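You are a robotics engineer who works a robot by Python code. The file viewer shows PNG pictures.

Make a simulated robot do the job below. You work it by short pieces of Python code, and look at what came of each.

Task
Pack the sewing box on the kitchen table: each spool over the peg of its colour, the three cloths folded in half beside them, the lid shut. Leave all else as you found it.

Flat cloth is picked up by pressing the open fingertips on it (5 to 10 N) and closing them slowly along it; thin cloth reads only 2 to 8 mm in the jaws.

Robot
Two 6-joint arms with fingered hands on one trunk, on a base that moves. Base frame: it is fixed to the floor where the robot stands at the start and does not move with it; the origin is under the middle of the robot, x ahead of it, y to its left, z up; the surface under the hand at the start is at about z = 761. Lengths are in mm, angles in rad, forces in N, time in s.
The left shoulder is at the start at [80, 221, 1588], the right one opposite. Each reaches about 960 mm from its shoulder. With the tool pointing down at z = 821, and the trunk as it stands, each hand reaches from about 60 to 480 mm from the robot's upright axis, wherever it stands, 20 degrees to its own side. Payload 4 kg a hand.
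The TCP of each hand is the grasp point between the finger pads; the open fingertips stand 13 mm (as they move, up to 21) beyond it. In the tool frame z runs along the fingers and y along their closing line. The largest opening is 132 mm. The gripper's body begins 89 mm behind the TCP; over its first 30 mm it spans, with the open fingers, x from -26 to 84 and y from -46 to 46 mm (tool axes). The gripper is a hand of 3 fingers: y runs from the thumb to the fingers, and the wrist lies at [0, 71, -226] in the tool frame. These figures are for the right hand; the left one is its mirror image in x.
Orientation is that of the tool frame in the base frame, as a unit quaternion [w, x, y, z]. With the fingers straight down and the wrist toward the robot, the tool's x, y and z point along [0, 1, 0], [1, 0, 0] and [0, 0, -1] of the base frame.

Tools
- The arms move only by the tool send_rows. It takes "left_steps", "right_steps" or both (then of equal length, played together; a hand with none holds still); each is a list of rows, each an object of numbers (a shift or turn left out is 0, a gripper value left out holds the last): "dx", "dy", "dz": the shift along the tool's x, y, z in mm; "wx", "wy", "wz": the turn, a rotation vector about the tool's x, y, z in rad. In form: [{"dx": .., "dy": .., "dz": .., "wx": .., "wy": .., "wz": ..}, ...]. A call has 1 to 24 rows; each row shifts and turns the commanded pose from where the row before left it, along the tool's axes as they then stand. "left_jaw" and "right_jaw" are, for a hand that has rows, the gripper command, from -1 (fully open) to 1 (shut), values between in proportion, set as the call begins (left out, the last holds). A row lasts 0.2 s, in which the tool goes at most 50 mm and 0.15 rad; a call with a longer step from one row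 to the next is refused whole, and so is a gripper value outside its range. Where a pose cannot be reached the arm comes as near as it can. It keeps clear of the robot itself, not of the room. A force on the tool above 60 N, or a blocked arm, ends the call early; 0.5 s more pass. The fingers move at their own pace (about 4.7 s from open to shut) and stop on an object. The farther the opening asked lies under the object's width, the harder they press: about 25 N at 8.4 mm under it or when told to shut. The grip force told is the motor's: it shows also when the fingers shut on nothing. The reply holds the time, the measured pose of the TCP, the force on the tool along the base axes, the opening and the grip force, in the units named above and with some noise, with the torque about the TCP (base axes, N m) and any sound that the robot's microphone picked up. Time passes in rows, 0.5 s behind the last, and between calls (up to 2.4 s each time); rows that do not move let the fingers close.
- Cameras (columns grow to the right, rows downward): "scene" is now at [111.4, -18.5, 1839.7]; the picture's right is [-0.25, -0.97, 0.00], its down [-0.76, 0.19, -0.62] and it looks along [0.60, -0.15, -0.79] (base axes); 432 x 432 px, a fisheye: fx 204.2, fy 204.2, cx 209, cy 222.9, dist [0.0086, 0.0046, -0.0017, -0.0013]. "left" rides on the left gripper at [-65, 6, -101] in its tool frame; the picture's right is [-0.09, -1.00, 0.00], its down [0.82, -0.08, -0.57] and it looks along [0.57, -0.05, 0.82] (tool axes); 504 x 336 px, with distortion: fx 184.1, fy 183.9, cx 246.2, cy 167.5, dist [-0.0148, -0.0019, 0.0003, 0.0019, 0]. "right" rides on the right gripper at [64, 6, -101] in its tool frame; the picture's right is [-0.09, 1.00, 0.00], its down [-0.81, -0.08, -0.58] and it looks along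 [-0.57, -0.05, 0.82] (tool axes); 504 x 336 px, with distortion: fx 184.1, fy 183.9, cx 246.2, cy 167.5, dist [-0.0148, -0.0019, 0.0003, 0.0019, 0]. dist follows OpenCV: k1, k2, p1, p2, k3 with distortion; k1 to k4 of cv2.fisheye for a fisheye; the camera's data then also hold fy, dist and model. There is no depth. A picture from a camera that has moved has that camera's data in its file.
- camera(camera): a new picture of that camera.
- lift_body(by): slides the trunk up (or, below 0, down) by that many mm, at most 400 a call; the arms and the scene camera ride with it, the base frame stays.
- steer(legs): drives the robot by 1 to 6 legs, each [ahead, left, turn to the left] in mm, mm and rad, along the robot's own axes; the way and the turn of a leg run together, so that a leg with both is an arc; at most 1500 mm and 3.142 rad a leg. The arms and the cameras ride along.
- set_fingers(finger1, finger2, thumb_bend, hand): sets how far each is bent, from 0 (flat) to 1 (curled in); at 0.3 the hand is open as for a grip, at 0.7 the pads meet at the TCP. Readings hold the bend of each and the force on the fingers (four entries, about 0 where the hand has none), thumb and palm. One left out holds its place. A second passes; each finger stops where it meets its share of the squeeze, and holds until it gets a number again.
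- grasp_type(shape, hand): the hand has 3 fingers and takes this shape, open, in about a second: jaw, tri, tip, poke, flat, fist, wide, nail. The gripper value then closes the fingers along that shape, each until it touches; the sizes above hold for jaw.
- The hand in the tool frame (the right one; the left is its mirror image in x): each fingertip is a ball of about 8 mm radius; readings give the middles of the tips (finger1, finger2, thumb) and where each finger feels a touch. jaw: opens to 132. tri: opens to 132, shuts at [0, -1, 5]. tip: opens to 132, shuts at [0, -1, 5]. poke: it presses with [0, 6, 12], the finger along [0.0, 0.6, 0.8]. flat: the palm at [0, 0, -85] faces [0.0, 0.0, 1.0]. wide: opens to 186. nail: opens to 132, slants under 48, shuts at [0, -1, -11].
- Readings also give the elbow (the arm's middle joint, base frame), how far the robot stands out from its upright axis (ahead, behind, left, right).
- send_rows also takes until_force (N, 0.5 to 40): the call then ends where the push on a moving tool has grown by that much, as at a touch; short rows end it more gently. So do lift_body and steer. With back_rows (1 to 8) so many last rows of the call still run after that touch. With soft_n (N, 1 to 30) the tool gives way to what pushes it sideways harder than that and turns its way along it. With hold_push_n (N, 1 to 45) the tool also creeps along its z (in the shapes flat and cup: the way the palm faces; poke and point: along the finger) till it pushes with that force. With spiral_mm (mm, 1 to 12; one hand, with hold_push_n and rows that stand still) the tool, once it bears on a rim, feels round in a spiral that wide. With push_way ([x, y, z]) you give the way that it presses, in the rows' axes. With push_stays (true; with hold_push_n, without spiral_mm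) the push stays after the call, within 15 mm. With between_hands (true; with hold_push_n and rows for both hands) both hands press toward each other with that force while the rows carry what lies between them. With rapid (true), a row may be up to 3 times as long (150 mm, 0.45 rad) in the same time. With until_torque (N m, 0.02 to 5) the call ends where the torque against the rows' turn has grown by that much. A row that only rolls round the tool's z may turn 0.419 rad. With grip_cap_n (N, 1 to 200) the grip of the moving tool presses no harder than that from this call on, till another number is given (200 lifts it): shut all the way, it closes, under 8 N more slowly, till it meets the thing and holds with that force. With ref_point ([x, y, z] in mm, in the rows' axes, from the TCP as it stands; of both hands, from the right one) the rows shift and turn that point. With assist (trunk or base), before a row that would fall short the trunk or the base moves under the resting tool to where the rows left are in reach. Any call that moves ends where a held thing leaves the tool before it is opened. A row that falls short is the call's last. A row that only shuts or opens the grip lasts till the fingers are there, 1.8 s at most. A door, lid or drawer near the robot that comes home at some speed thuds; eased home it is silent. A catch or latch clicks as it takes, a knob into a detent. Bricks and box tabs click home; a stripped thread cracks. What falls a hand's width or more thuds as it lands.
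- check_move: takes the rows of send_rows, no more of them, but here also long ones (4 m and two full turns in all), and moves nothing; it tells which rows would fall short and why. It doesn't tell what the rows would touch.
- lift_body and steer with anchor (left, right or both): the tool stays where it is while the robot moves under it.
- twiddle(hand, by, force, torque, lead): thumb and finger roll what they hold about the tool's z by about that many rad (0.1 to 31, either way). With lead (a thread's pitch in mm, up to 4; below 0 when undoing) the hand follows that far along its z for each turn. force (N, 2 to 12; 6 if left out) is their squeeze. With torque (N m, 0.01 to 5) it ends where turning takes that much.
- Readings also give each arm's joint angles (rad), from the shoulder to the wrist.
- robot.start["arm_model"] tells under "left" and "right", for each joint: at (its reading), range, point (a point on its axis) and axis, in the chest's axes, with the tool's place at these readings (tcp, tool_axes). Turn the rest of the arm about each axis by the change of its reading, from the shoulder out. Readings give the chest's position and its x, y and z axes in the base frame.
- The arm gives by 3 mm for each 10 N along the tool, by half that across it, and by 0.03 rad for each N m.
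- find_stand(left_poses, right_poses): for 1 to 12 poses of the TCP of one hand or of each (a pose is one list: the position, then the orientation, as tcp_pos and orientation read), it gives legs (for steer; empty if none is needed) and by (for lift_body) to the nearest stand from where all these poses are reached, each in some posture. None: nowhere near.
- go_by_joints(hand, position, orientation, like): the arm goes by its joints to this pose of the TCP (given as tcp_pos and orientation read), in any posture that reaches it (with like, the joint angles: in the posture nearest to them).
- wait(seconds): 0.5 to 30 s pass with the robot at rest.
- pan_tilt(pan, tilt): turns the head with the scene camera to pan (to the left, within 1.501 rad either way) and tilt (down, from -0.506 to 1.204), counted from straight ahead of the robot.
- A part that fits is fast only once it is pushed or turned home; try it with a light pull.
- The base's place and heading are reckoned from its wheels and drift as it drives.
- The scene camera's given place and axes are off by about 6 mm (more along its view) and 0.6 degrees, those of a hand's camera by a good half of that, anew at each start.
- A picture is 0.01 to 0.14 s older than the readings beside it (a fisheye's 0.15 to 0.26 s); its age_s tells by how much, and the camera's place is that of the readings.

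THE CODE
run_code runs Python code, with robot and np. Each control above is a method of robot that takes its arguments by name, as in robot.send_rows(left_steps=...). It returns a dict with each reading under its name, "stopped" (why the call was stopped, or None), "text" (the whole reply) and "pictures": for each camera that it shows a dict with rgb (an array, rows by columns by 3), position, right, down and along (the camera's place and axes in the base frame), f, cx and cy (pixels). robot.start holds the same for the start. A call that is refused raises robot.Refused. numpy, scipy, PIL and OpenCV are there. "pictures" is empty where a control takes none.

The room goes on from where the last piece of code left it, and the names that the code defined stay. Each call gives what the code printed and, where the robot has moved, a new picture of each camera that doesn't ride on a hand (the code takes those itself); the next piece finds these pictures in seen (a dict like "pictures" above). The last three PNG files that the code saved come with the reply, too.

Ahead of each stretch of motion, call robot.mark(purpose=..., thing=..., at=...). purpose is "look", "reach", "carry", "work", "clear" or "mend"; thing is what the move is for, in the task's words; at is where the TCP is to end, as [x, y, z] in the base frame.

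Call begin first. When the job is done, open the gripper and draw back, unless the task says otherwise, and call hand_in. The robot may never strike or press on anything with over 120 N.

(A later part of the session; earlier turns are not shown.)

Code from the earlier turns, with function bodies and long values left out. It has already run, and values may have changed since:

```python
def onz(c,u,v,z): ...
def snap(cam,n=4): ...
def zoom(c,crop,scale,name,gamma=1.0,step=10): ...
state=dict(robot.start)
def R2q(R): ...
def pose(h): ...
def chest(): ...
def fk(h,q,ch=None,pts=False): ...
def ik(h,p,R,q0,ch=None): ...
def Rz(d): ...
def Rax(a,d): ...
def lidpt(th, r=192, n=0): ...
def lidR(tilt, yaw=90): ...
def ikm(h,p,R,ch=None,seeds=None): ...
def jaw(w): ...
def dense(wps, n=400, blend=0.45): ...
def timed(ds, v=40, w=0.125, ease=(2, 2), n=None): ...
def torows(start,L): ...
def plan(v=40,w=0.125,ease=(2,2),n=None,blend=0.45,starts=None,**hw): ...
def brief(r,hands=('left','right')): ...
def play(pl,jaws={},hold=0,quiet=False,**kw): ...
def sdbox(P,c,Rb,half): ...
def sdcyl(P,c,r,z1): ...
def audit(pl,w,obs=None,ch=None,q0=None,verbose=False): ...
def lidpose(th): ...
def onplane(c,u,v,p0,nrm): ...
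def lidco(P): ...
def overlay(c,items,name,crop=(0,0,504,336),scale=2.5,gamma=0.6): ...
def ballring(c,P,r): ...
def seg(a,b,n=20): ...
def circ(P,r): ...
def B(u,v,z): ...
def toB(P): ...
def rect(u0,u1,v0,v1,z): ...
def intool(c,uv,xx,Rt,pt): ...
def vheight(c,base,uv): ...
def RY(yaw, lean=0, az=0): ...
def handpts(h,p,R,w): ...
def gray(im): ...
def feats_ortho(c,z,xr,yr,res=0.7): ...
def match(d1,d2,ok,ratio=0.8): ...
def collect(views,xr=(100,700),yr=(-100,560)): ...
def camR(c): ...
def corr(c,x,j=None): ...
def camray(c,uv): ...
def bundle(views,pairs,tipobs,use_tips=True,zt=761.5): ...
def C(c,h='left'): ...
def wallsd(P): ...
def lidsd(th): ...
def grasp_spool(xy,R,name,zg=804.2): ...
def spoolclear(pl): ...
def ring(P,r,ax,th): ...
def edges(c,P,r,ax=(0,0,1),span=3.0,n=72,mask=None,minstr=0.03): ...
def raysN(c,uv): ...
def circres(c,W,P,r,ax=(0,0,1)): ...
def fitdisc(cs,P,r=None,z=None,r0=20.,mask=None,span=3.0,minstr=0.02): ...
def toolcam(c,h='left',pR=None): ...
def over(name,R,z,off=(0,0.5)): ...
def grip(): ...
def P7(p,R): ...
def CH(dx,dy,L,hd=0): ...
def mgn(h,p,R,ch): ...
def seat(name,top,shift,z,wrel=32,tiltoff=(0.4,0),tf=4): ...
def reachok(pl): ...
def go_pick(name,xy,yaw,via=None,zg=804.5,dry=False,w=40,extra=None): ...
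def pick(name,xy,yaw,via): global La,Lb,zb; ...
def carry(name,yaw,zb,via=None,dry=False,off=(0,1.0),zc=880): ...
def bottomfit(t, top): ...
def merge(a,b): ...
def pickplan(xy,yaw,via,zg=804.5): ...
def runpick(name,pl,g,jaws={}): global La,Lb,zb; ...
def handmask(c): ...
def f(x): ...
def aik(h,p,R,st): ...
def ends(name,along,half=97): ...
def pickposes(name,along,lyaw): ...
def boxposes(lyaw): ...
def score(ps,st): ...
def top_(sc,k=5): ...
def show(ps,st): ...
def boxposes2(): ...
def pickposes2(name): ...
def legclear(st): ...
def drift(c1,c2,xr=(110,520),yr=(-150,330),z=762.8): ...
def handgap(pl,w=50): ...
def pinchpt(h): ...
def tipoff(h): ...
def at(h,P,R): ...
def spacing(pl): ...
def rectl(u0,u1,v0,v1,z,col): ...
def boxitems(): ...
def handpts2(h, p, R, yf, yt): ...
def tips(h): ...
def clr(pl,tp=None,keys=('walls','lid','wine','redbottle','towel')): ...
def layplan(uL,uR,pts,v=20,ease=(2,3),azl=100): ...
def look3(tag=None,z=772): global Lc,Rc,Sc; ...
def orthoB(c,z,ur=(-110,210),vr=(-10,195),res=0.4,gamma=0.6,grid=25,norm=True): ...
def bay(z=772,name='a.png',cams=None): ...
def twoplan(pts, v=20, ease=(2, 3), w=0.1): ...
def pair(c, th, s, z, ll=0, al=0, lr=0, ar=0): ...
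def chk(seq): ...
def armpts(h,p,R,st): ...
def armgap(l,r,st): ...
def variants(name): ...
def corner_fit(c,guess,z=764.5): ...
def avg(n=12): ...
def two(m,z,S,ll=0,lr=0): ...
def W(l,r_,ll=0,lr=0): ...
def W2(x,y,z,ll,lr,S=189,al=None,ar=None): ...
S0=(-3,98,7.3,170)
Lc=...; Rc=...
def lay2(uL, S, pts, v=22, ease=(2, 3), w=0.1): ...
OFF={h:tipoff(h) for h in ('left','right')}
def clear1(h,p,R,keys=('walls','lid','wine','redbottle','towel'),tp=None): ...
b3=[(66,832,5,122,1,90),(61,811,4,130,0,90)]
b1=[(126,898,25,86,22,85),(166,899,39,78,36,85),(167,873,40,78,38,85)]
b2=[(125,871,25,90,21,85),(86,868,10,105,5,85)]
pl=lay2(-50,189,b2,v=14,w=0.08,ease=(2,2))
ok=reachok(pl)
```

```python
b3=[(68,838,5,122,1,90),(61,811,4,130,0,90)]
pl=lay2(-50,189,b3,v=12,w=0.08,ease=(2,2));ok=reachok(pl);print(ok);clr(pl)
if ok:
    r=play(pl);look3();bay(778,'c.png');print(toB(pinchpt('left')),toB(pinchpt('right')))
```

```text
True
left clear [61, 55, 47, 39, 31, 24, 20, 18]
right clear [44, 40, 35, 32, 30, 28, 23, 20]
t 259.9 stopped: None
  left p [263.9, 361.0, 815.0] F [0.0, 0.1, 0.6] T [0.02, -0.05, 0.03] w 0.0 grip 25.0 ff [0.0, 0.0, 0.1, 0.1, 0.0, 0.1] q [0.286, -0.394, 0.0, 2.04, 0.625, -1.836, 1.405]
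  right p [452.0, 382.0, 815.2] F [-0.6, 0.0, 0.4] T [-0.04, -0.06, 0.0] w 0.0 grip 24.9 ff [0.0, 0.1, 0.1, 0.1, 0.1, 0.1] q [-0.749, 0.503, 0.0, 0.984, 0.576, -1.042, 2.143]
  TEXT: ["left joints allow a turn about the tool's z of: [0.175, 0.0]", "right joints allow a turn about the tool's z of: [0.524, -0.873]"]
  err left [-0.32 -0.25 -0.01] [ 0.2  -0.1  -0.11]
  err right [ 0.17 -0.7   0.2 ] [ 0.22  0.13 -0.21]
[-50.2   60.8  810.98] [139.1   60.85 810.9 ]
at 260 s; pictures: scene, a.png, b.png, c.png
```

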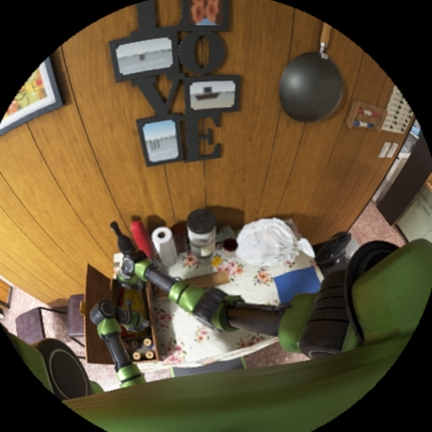

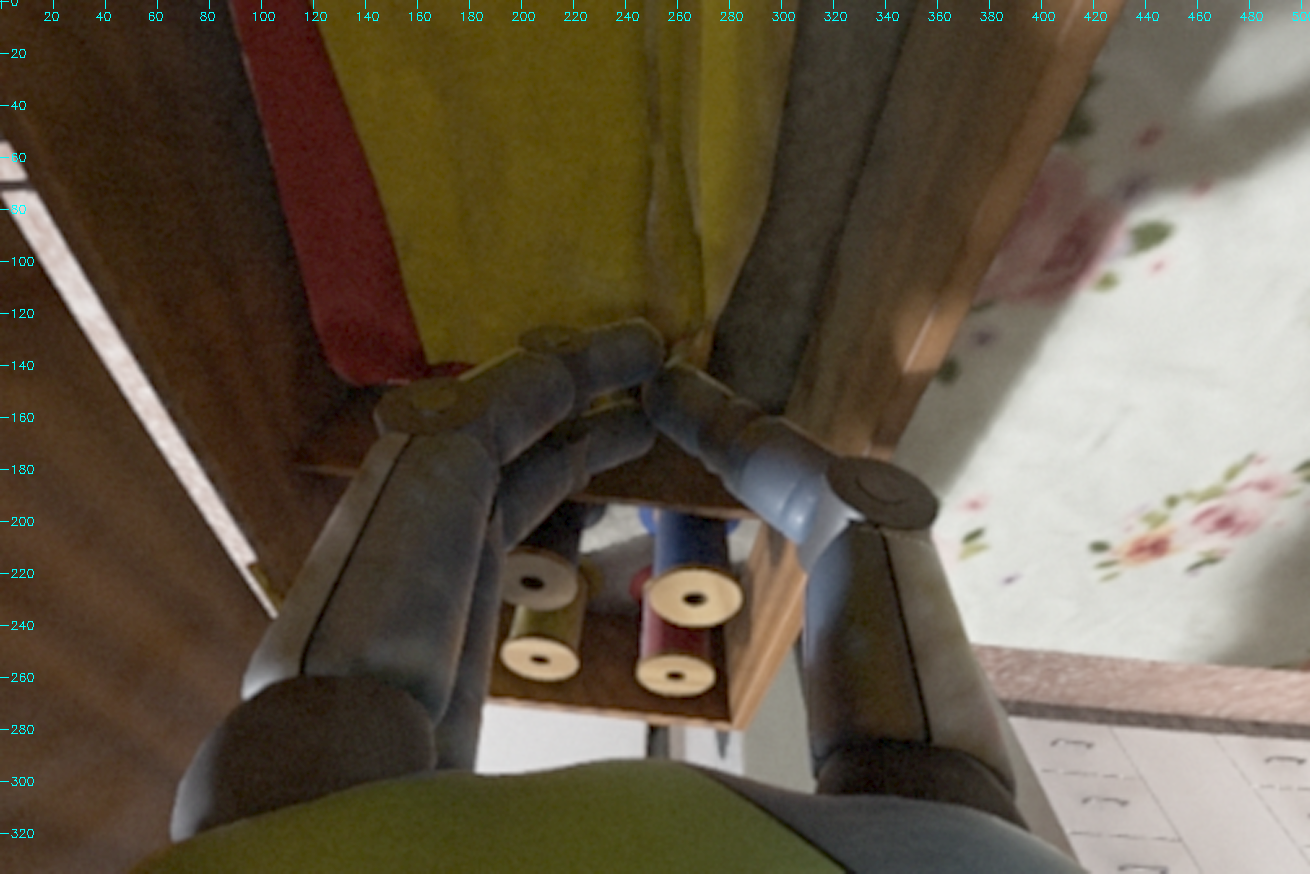

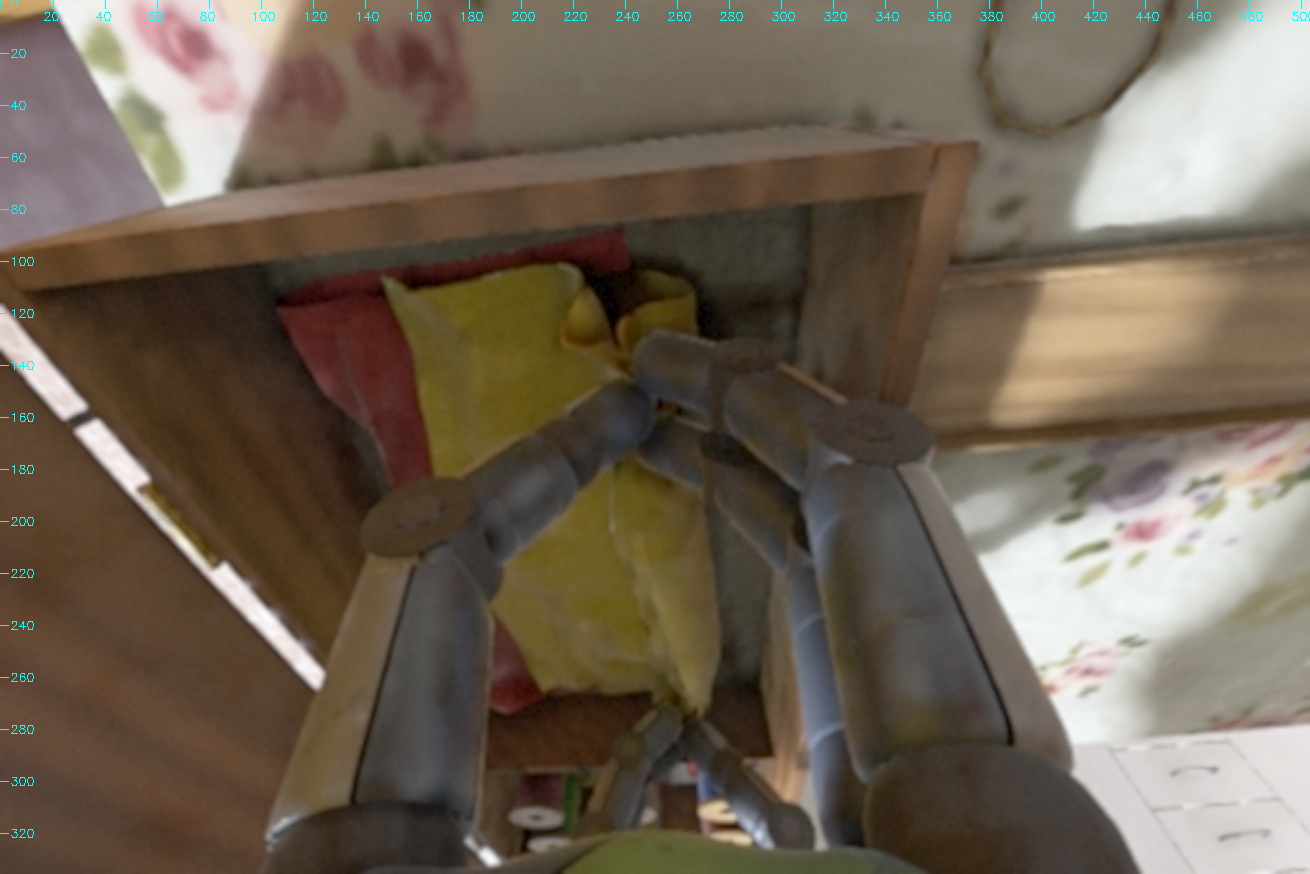

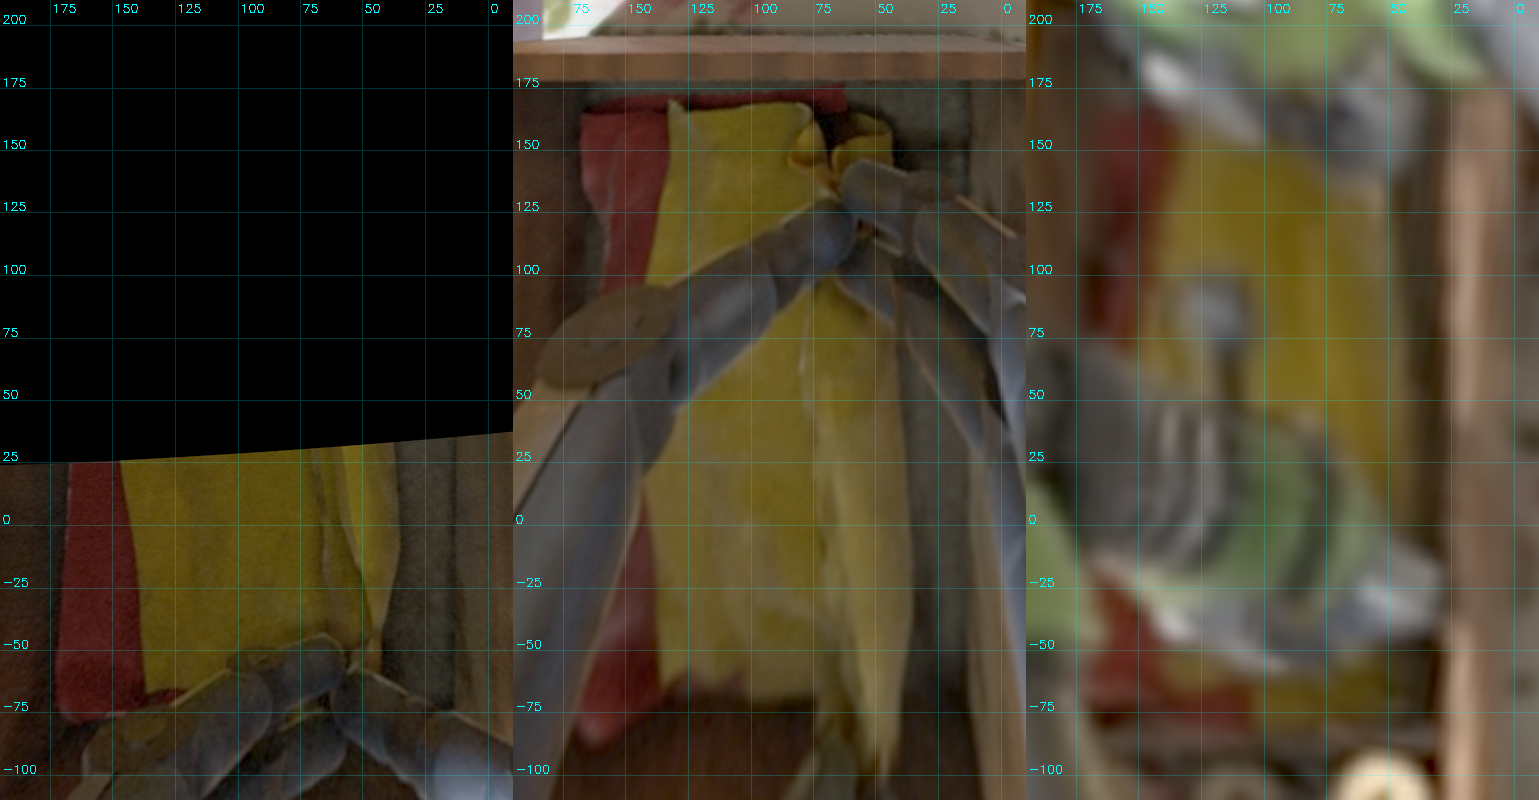

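```python
c1=[(80,868,12,102,8,88),(128,899,27,86,24,85),(166,899,39,78,36,85),(167,873,40,78,38,85)]
c2=[(115,870,41,86,39,88),(85,856,42,90,40,90),(62,839,42,92,40,90)]
pl=lay2(-50,189,c1+[c1[-1]]+c2,v=16,w=0.09,ease=(2,2))
ok=reachok(pl);print(len(pl[1]['left']),ok);clr(pl)
print([toB(p+R@OFF['left'])[1:].round().astype(int).tolist() for p,R in pl[1]['left']])
print([round(float(aik('left',p,R,S0)[0]),2) for p,R in pl[1]['left']])
clr((pl[0],{h:pl[1][h][-1:] for h in pl[1]}),(21,-21))
```

```text
20 True
left clear [21, 27, 39, 52, 64, 68, 61, 50, 37, 22, 11, 10, 25, 41, 56, 46, 32, 20, 13, 10]
right clear [23, 30, 32, 38, 46, 54, 56, 49, 38, 24, 13, 11, 27, 42, 45, 42, 37, 24, 17, 12]
[[62, 816], [66, 826], [71, 841], [77, 856], [86, 869], [98, 880], [112, 888], [126, 895], [142, 899], [157, 898], [166, 887], [165, 873], [149, 872], [133, 871], [118, 869], [102, 864], [88, 857], [75, 848], [66, 842], [62, 839]]
[0.17, 0.15, 0.13, 0.1, 0.08, 0.08, 0.09, 0.12, 0.17, 0.26, 0.34, 0.37, 0.37, 0.33, 0.3, 0.28, 0.27, 0.27, 0.27, 0.28]
left clear [2]
right clear [2]
at 260 s; pictures: scene
```

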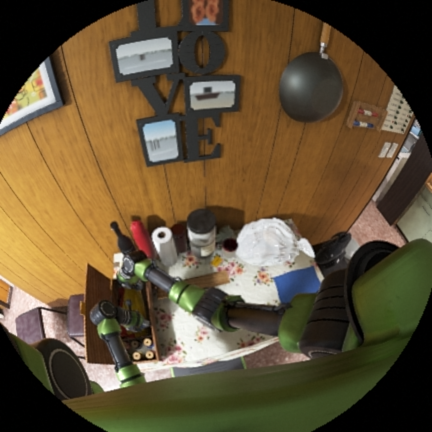

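```python
pl=lay2(-50,189,c1,v=18,w=0.1,ease=(2,2));ok=reachok(pl);print(ok)
if ok:
    r=play(pl,quiet=True)
    c2=[(115,870,41,86,39,88),(88,858,42,90,40,90),(68,843,42,92,40,90)]
    pl=lay2(-50,189,c2,v=14,w=0.09,ease=(2,2))
    if reachok(pl):
        r=play(pl);look3();bay(780,'c.png');print(toB(pinchpt('left')),toB(pinchpt('right')))
```

```text
True
t 265.4 stopped: None
  left p [264.1, 365.4, 848.4] F [-1.1, 1.5, -0.2] T [-0.12, -0.26, -0.12] w 0.0 grip 25.3 ff [0.0, 0.0, 0.0, 0.0, 0.0, 0.0] q [-0.37, -0.393, 0.0, 2.094, -0.024, -1.731, 1.934]
  right p [450.8, 386.7, 846.5] F [-0.7, 1.0, 0.3] T [-0.13, -0.11, -0.11] w 0.0 grip 25.0 ff [0.0, 0.0, 0.1, 0.0, 0.0, 0.0] q [-0.562, 0.293, 0.0, 1.107, 1.477, -0.988, 1.471]
  TEXT: ["left joints allow a turn about the tool's z of: [0.349, -0.873]", "right joints allow a turn about the tool's z of: [0.873, -5.061]"]
  err left [0.42 0.24 0.75] [-0.08 -0.13 -0.39]
  err right [-0.52 -0.18 -0.16] [ 0.08 -0.33 -0.03]
[-49.37  68.01 843.79] [138.61  67.97 842.55]
at 265 s; pictures: scene, a.png, b.png, c.png
```

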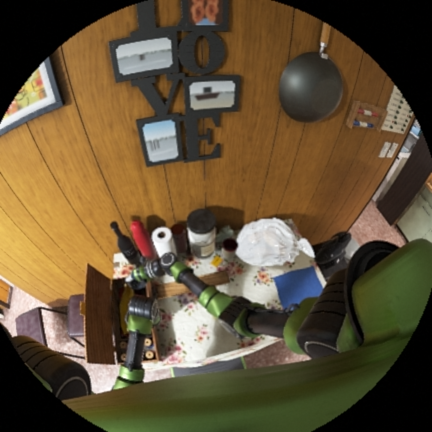

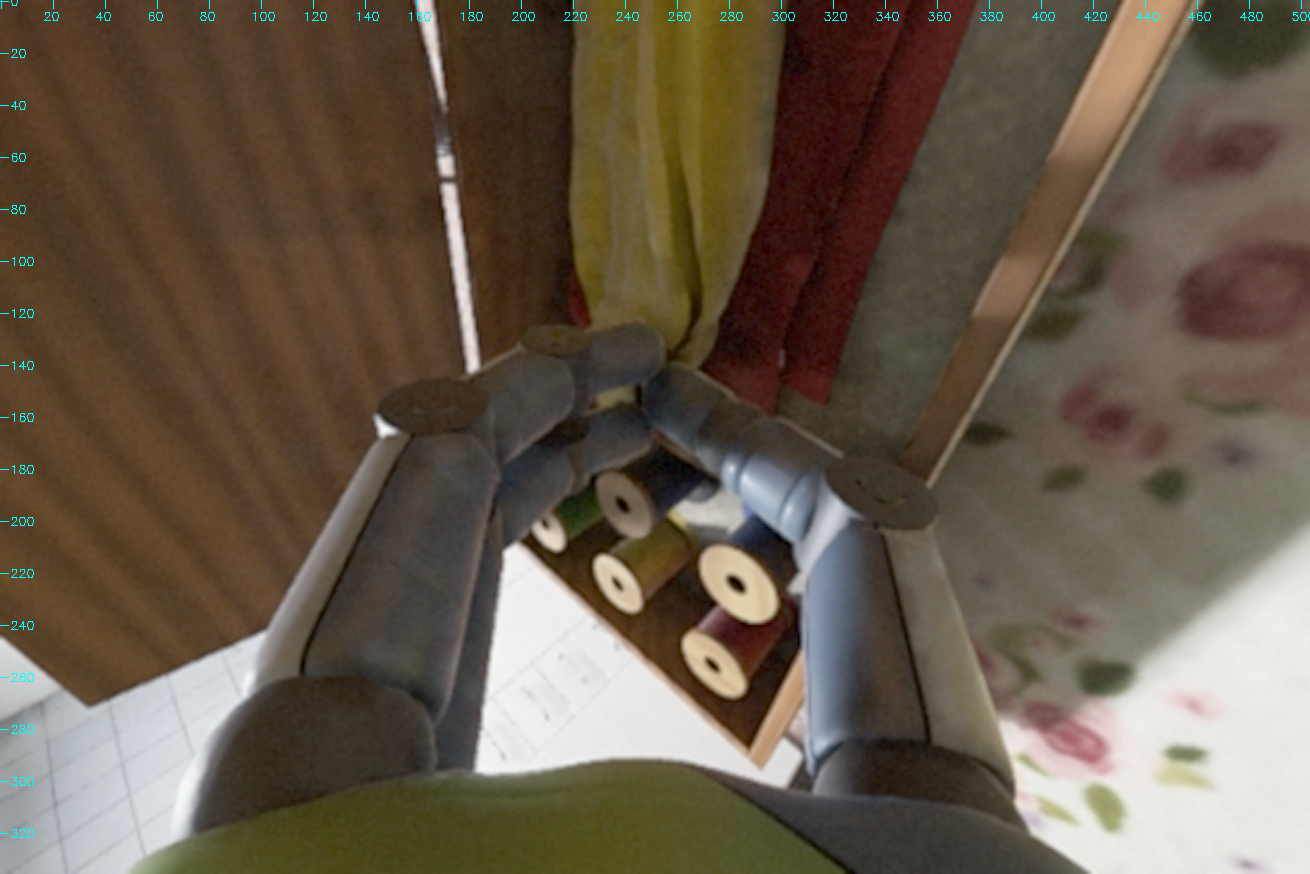

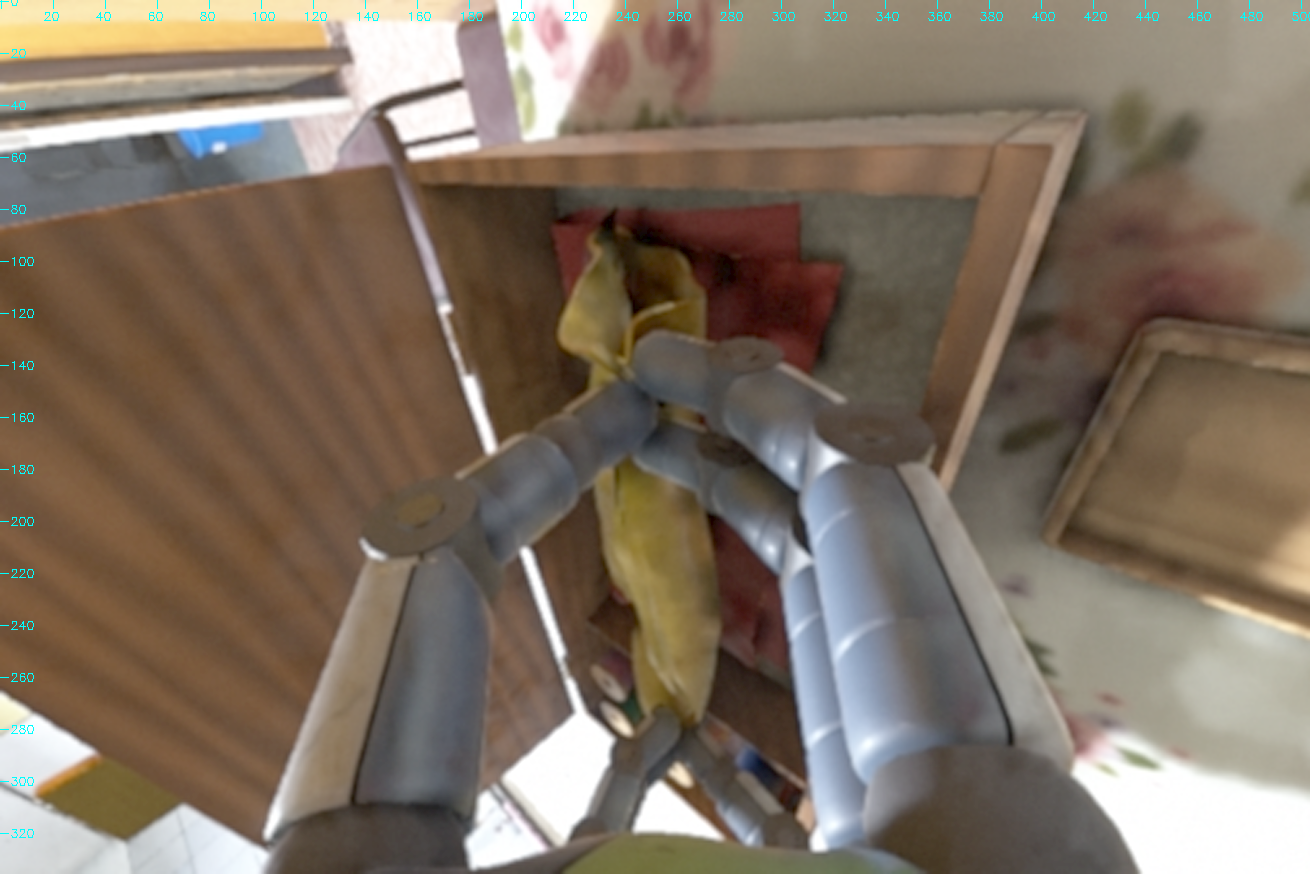

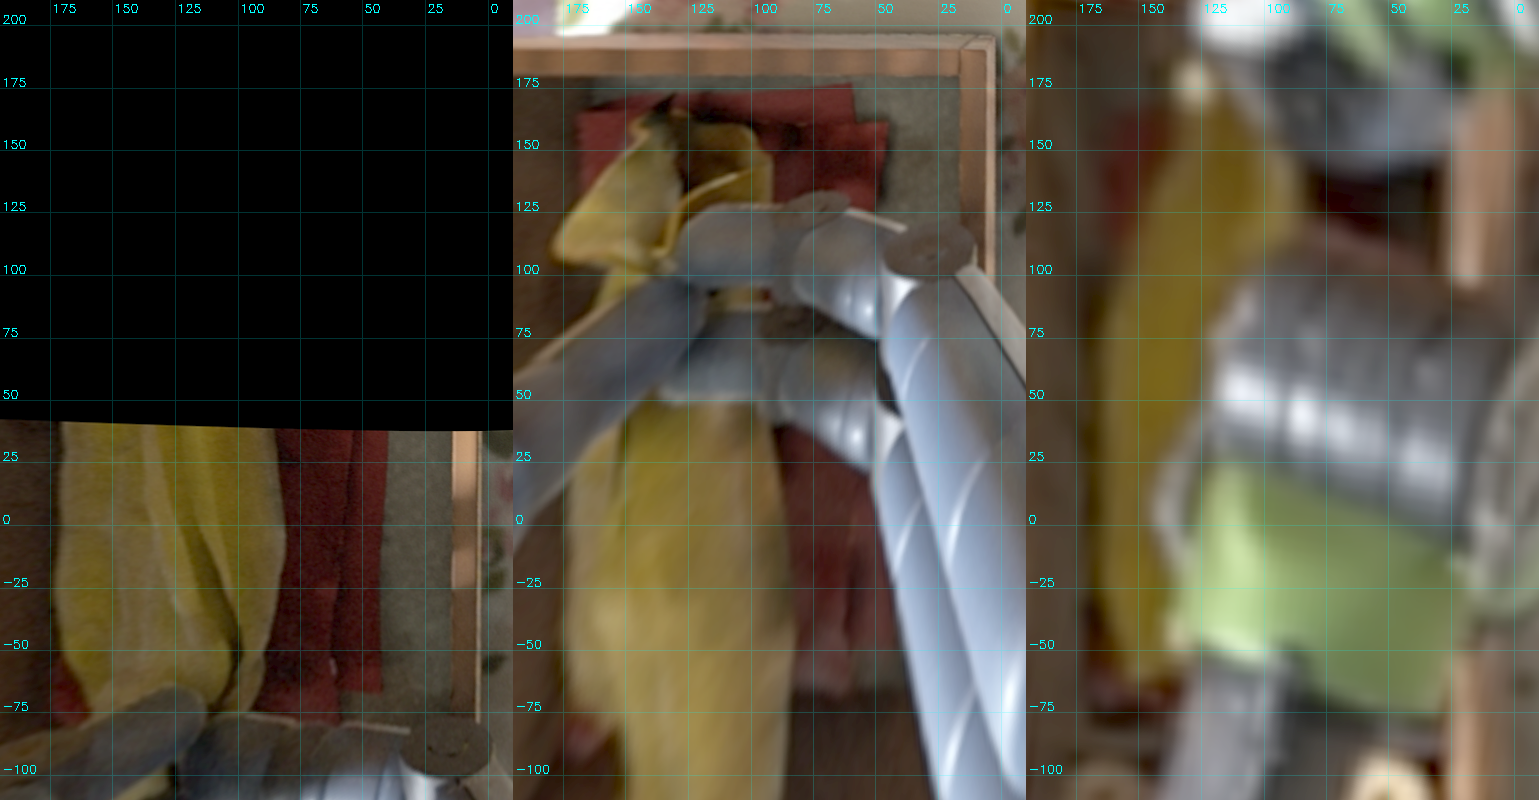

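```python
print(state['t'],toB(pinchpt('left')),toB(pinchpt('right')))
Lc=C(snap('left',8));Rc=C(snap('right',8),'right');Sc=snap('scene',10)
print(Lc['position'],Rc['position'])
zoom(Rc,(195,65,335,170),9,'a.png',0.55,10);zoom(Lc,(190,0,340,175),6,'b.png',0.55,10);zoom(Sc,(105,272,160,345),14,'c.png',0.6,10)
```

```text
265.4 [-49.37  68.01 843.79] [138.61  67.97 842.55]
[336.4  306.58 928.92] [523.09 327.15 921.2 ]
at 265 s; pictures: a.png, b.png, c.png
```

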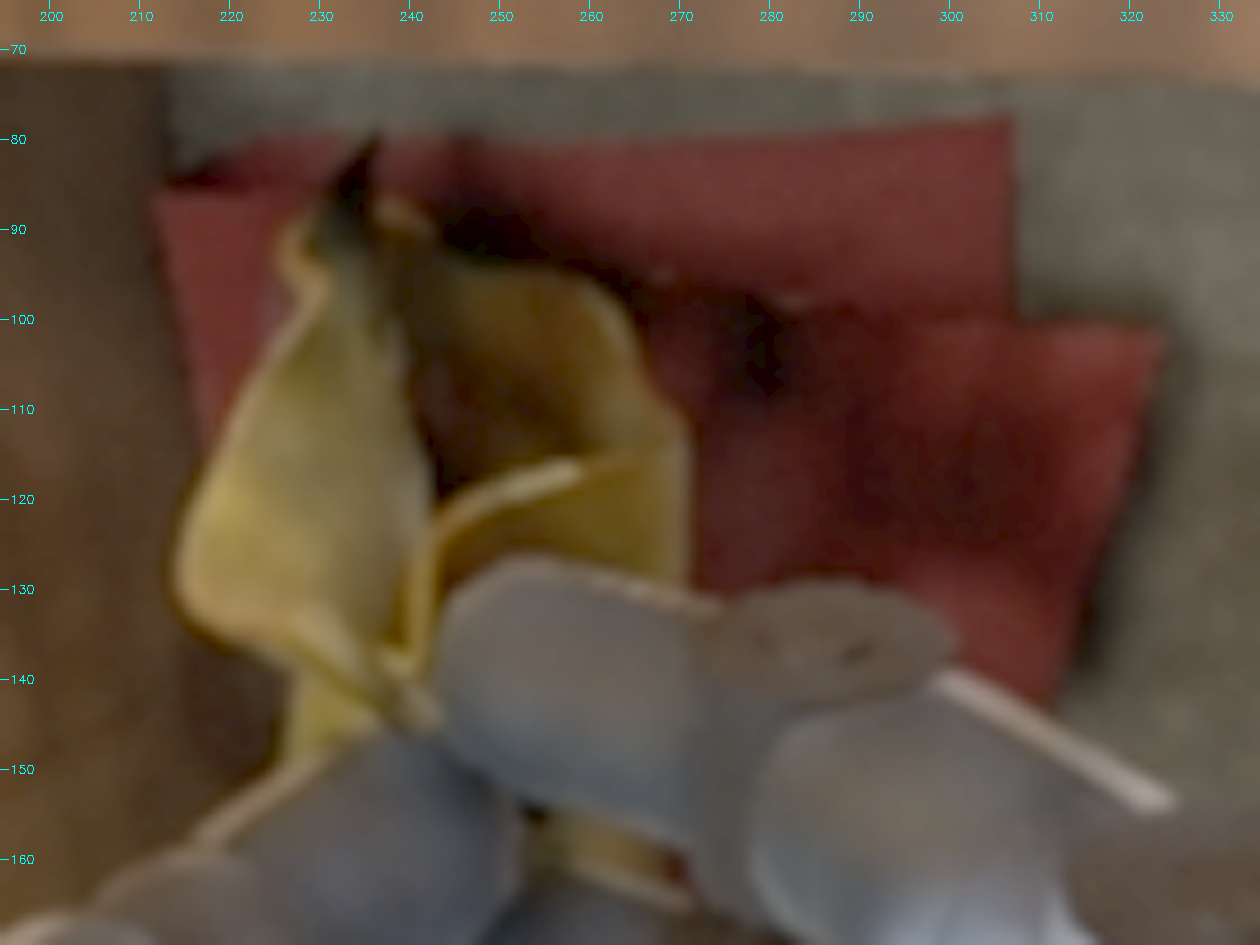

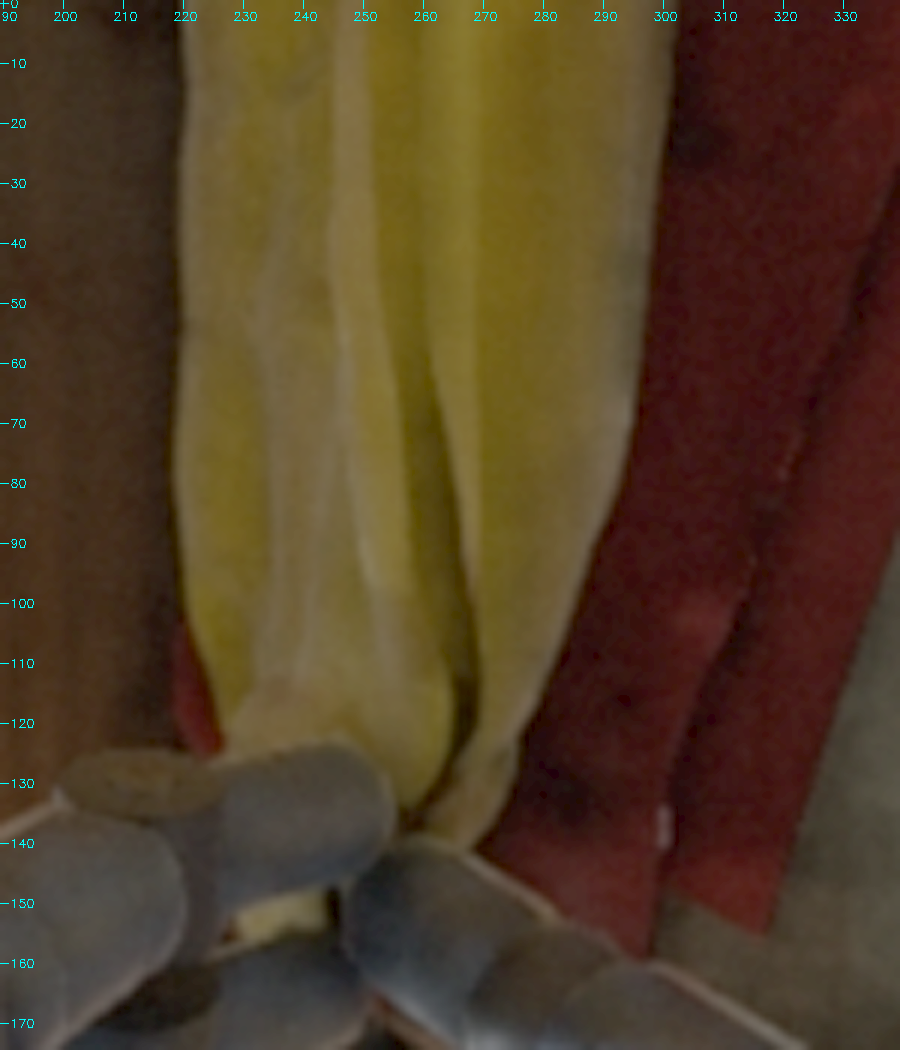

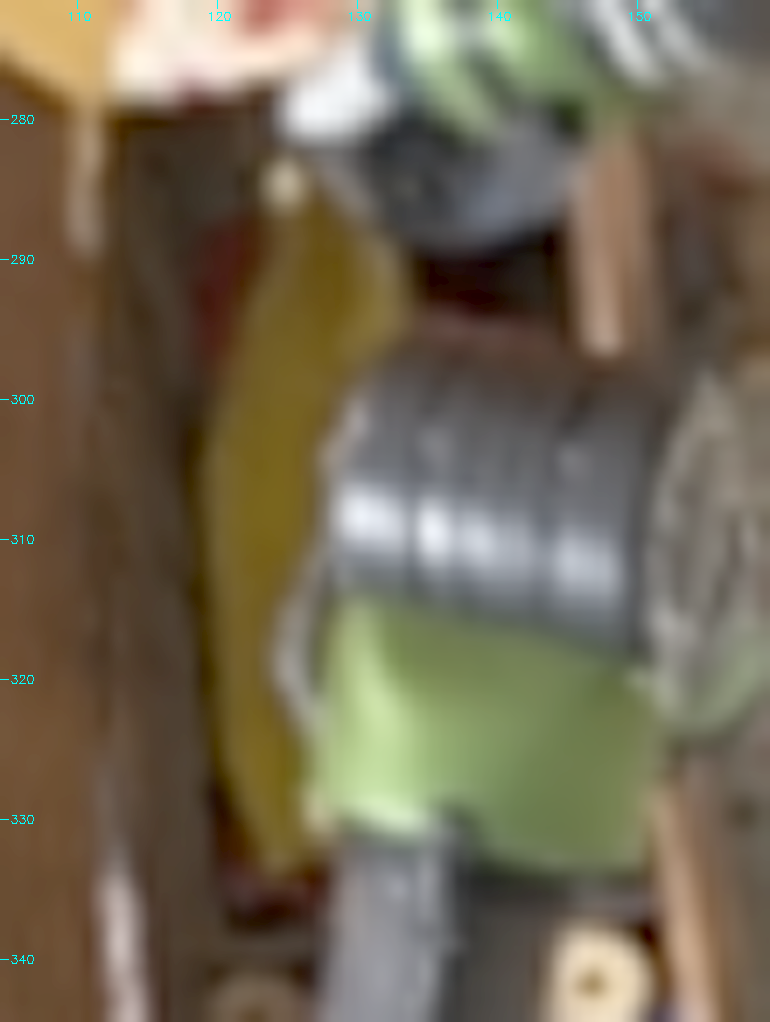

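```python
OFF={h:tipoff(h) for h in ('left','right')}
pl=lay2(-50,189,[(64,826,24,98,22,90)],v=10,w=0.09,ease=(1,2))
ok=reachok(pl);print(ok,len(pl[1]['left']));clr(pl);clr((pl[0],{h:pl[1][h][-1:] for h in pl[1]}),(21,-21))
```

```text
True 6
left clear [15, 15, 15, 15, 14, 14]
right clear [18, 18, 17, 17, 16, 16]
left clear [6]
right clear [6]
at 265 s; pictures: scene
```

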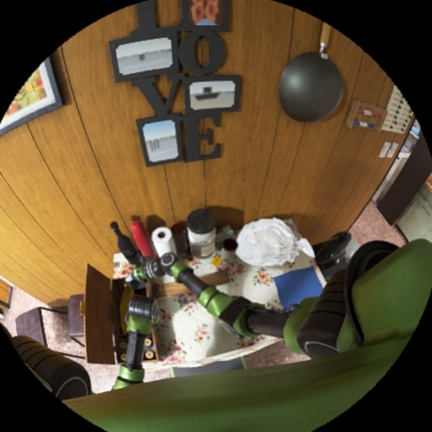

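```python
pl=lay2(-50,189,[(65,828,22,100,20,90)],v=10,w=0.09,ease=(1,2))
if reachok(pl):
    r=play(pl)
    Lc=C(snap('left',8));Rc=C(snap('right',8),'right');Sc=snap('scene',10)
    zoom(Rc,(100,60,400,300),4,'a.png',0.55,20);zoom(Sc,(105,272,160,345),14,'b.png',0.6,10);bay(782,'c.png')
    print(toB(pinchpt('left')),toB(pinchpt('right')))
```

```text
t 267.1 stopped: None
  left p [264.6, 363.5, 831.9] F [-0.8, 0.4, 0.2] T [-0.01, -0.23, -0.03] w 0.0 grip 24.9 ff [0.0, 0.0, 0.1, 0.1, 0.0, 0.0] q [-0.031, -0.401, 0.0, 2.112, 0.325, -1.751, 1.679]
  right p [451.0, 385.5, 832.8] F [-0.7, 0.4, 0.7] T [-0.14, -0.11, -0.05] w 0.0 grip 24.6 ff [0.1, 0.1, 0.0, 0.1, 0.0, 0.1] q [-0.651, 0.363, 0.0, 1.145, 0.976, -0.979, 1.88]
  TEXT: ["left joints allow a turn about the tool's z of: [0.349, -1.047]", "right joints allow a turn about the tool's z of: [0.698, -5.236]"]
  err left [ 0.61 -0.49 -0.57] [0.18 0.25 0.3 ]
  err right [-0.52  0.22  0.42] [-0.06  0.31 -0.17]
[-49.29  64.46 827.42] [138.62  65.28 828.42]
at 267 s; pictures: scene, a.png, b.png, c.png
```

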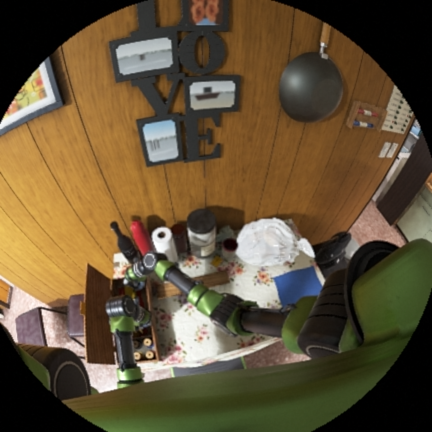

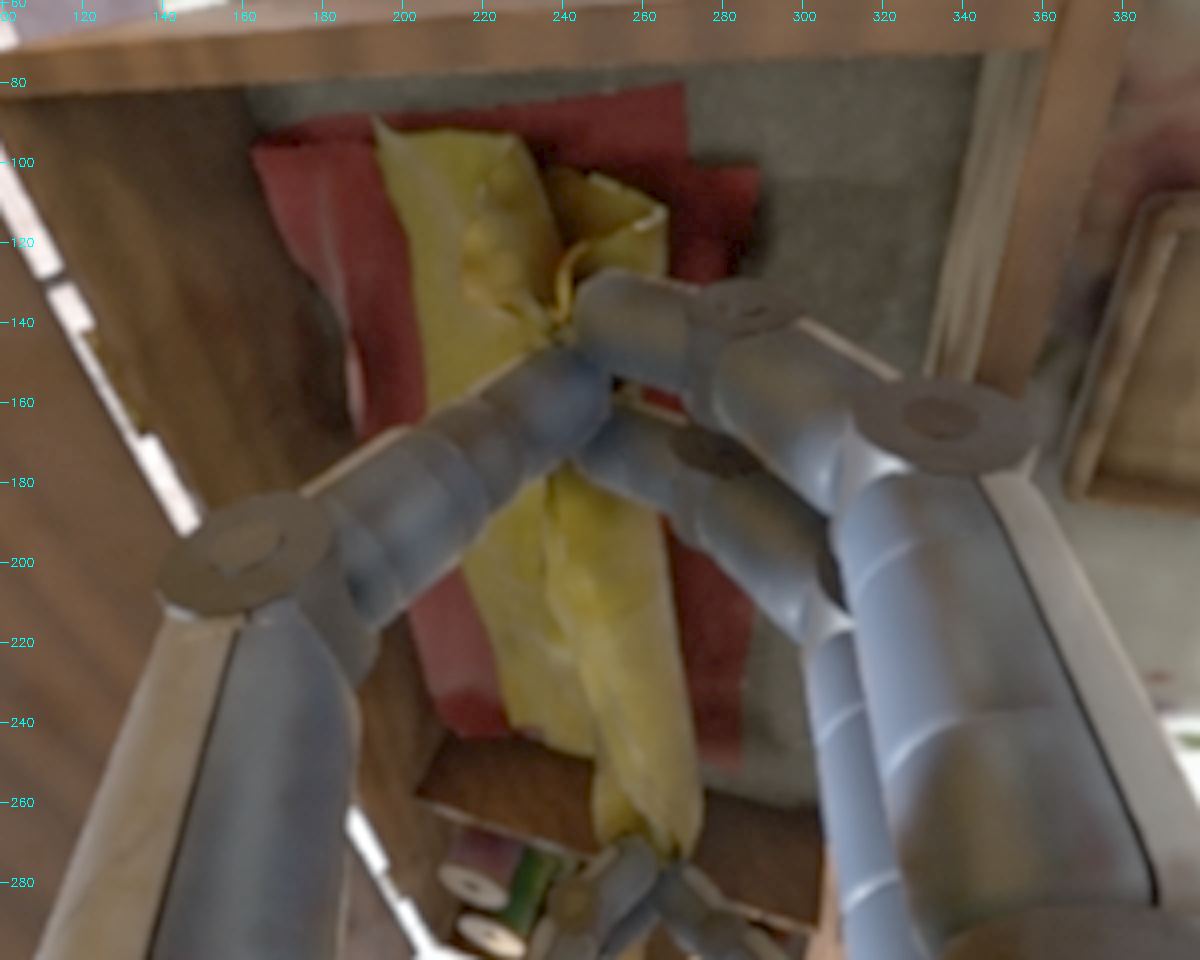

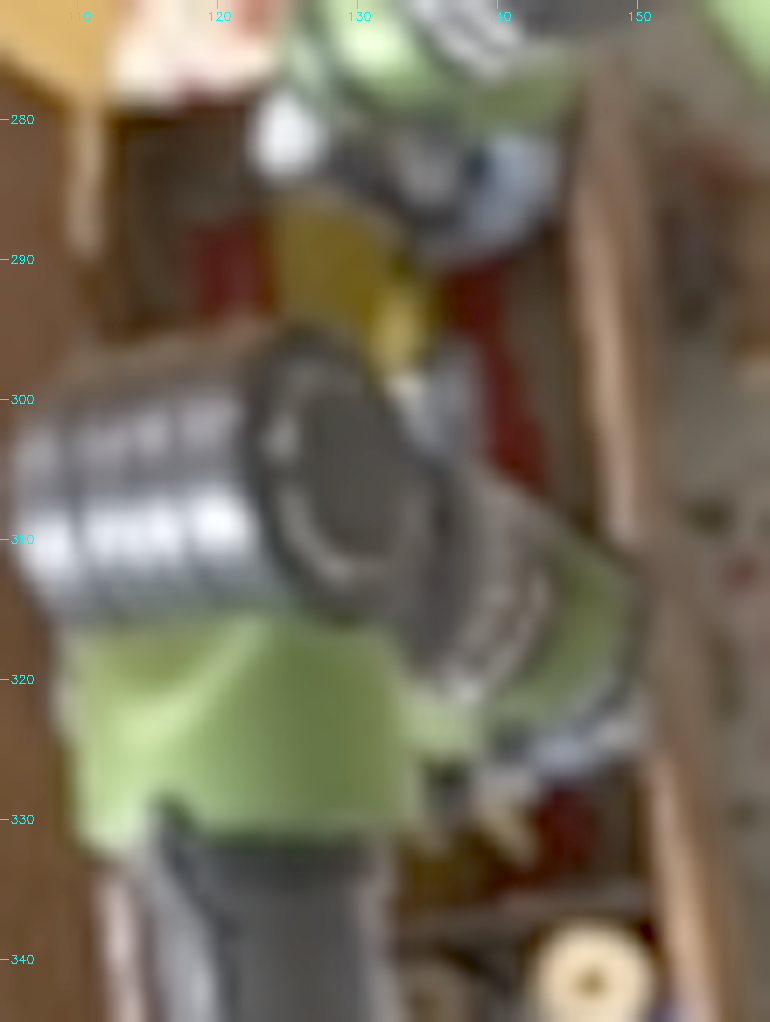

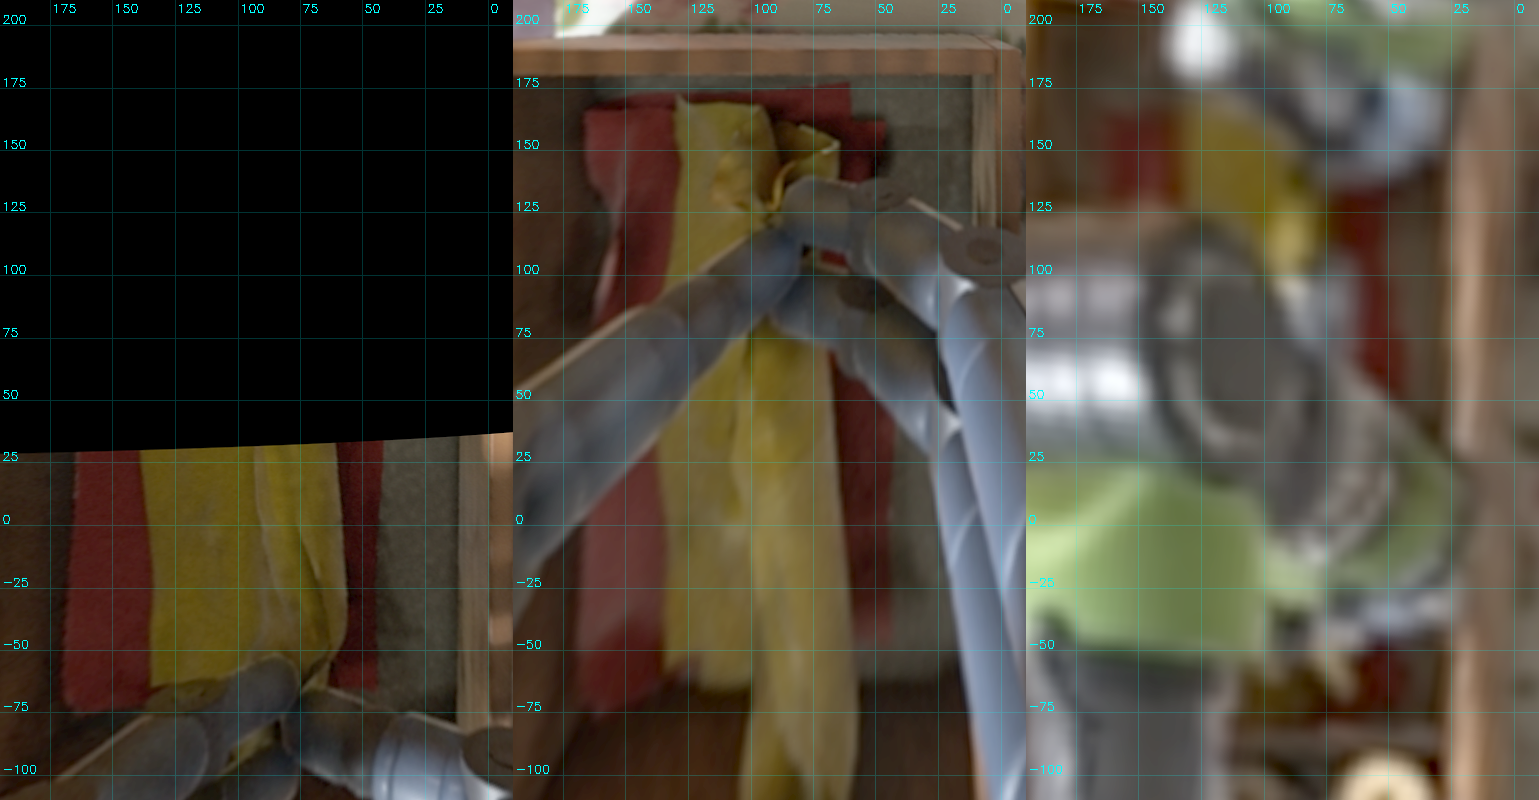

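```python
OFF={h:tipoff(h) for h in ('left','right')}
pl=lay2(-50,189,[(65,836,22,100,20,90),(58,860,16,100,14,90),(45,890,8,100,5,90)],v=16,w=0.1,ease=(3,2))
st,T=pl;T={h:[st[h]]*2+T[h] for h in T};pl=(st,T)
ok=reachok(pl);print(ok);clr(pl,(21,-21))
if ok:
    robot.mark(purpose='clear',thing='yellow cloth',at=[float(x) for x in T['left'][-1][0]])
    r=play(pl,jaws={'left':jaw(26),'right':jaw(26)})
    look3();bay(782,'c.png')
```

```text
True
left clear [9, 9, 13, 20, 27, 35, 43, 50, 54]
right clear [11, 11, 13, 16, 22, 34, 42, 50, 54]
t 270.1 stopped: None
  left p [265.7, 345.9, 894.4] F [-0.4, -0.9, 0.3] T [0.15, -0.08, -0.01] w 26.7 grip 0.1 ff [0.0, 0.1, 0.0, 0.1, 0.0, 0.1] q [0.145, -0.414, 0.0, 2.295, 0.592, -1.929, 1.625]
  right p [454.0, 367.6, 894.0] F [-0.8, 0.2, -0.8] T [-0.02, -0.13, -0.05] w 27.3 grip 0.0 ff [0.0, 0.0, 0.1, 0.1, 0.0, 0.1] q [-0.703, 0.415, 0.0, 1.333, 0.607, -1.236, 2.224]
  TEXT: ["left joints allow a turn about the tool's z of: [0.0, -1.222]", "right joints allow a turn about the tool's z of: [0.524, -1.745]"]
  err left [-0.41  0.76  0.33] [ 0.03 -0.25 -0.22]
  err right [ 0.19  1.03 -0.35] [ 0.06 -0.07  0.02]
at 270 s; pictures: scene, a.png, b.png, c.png
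```

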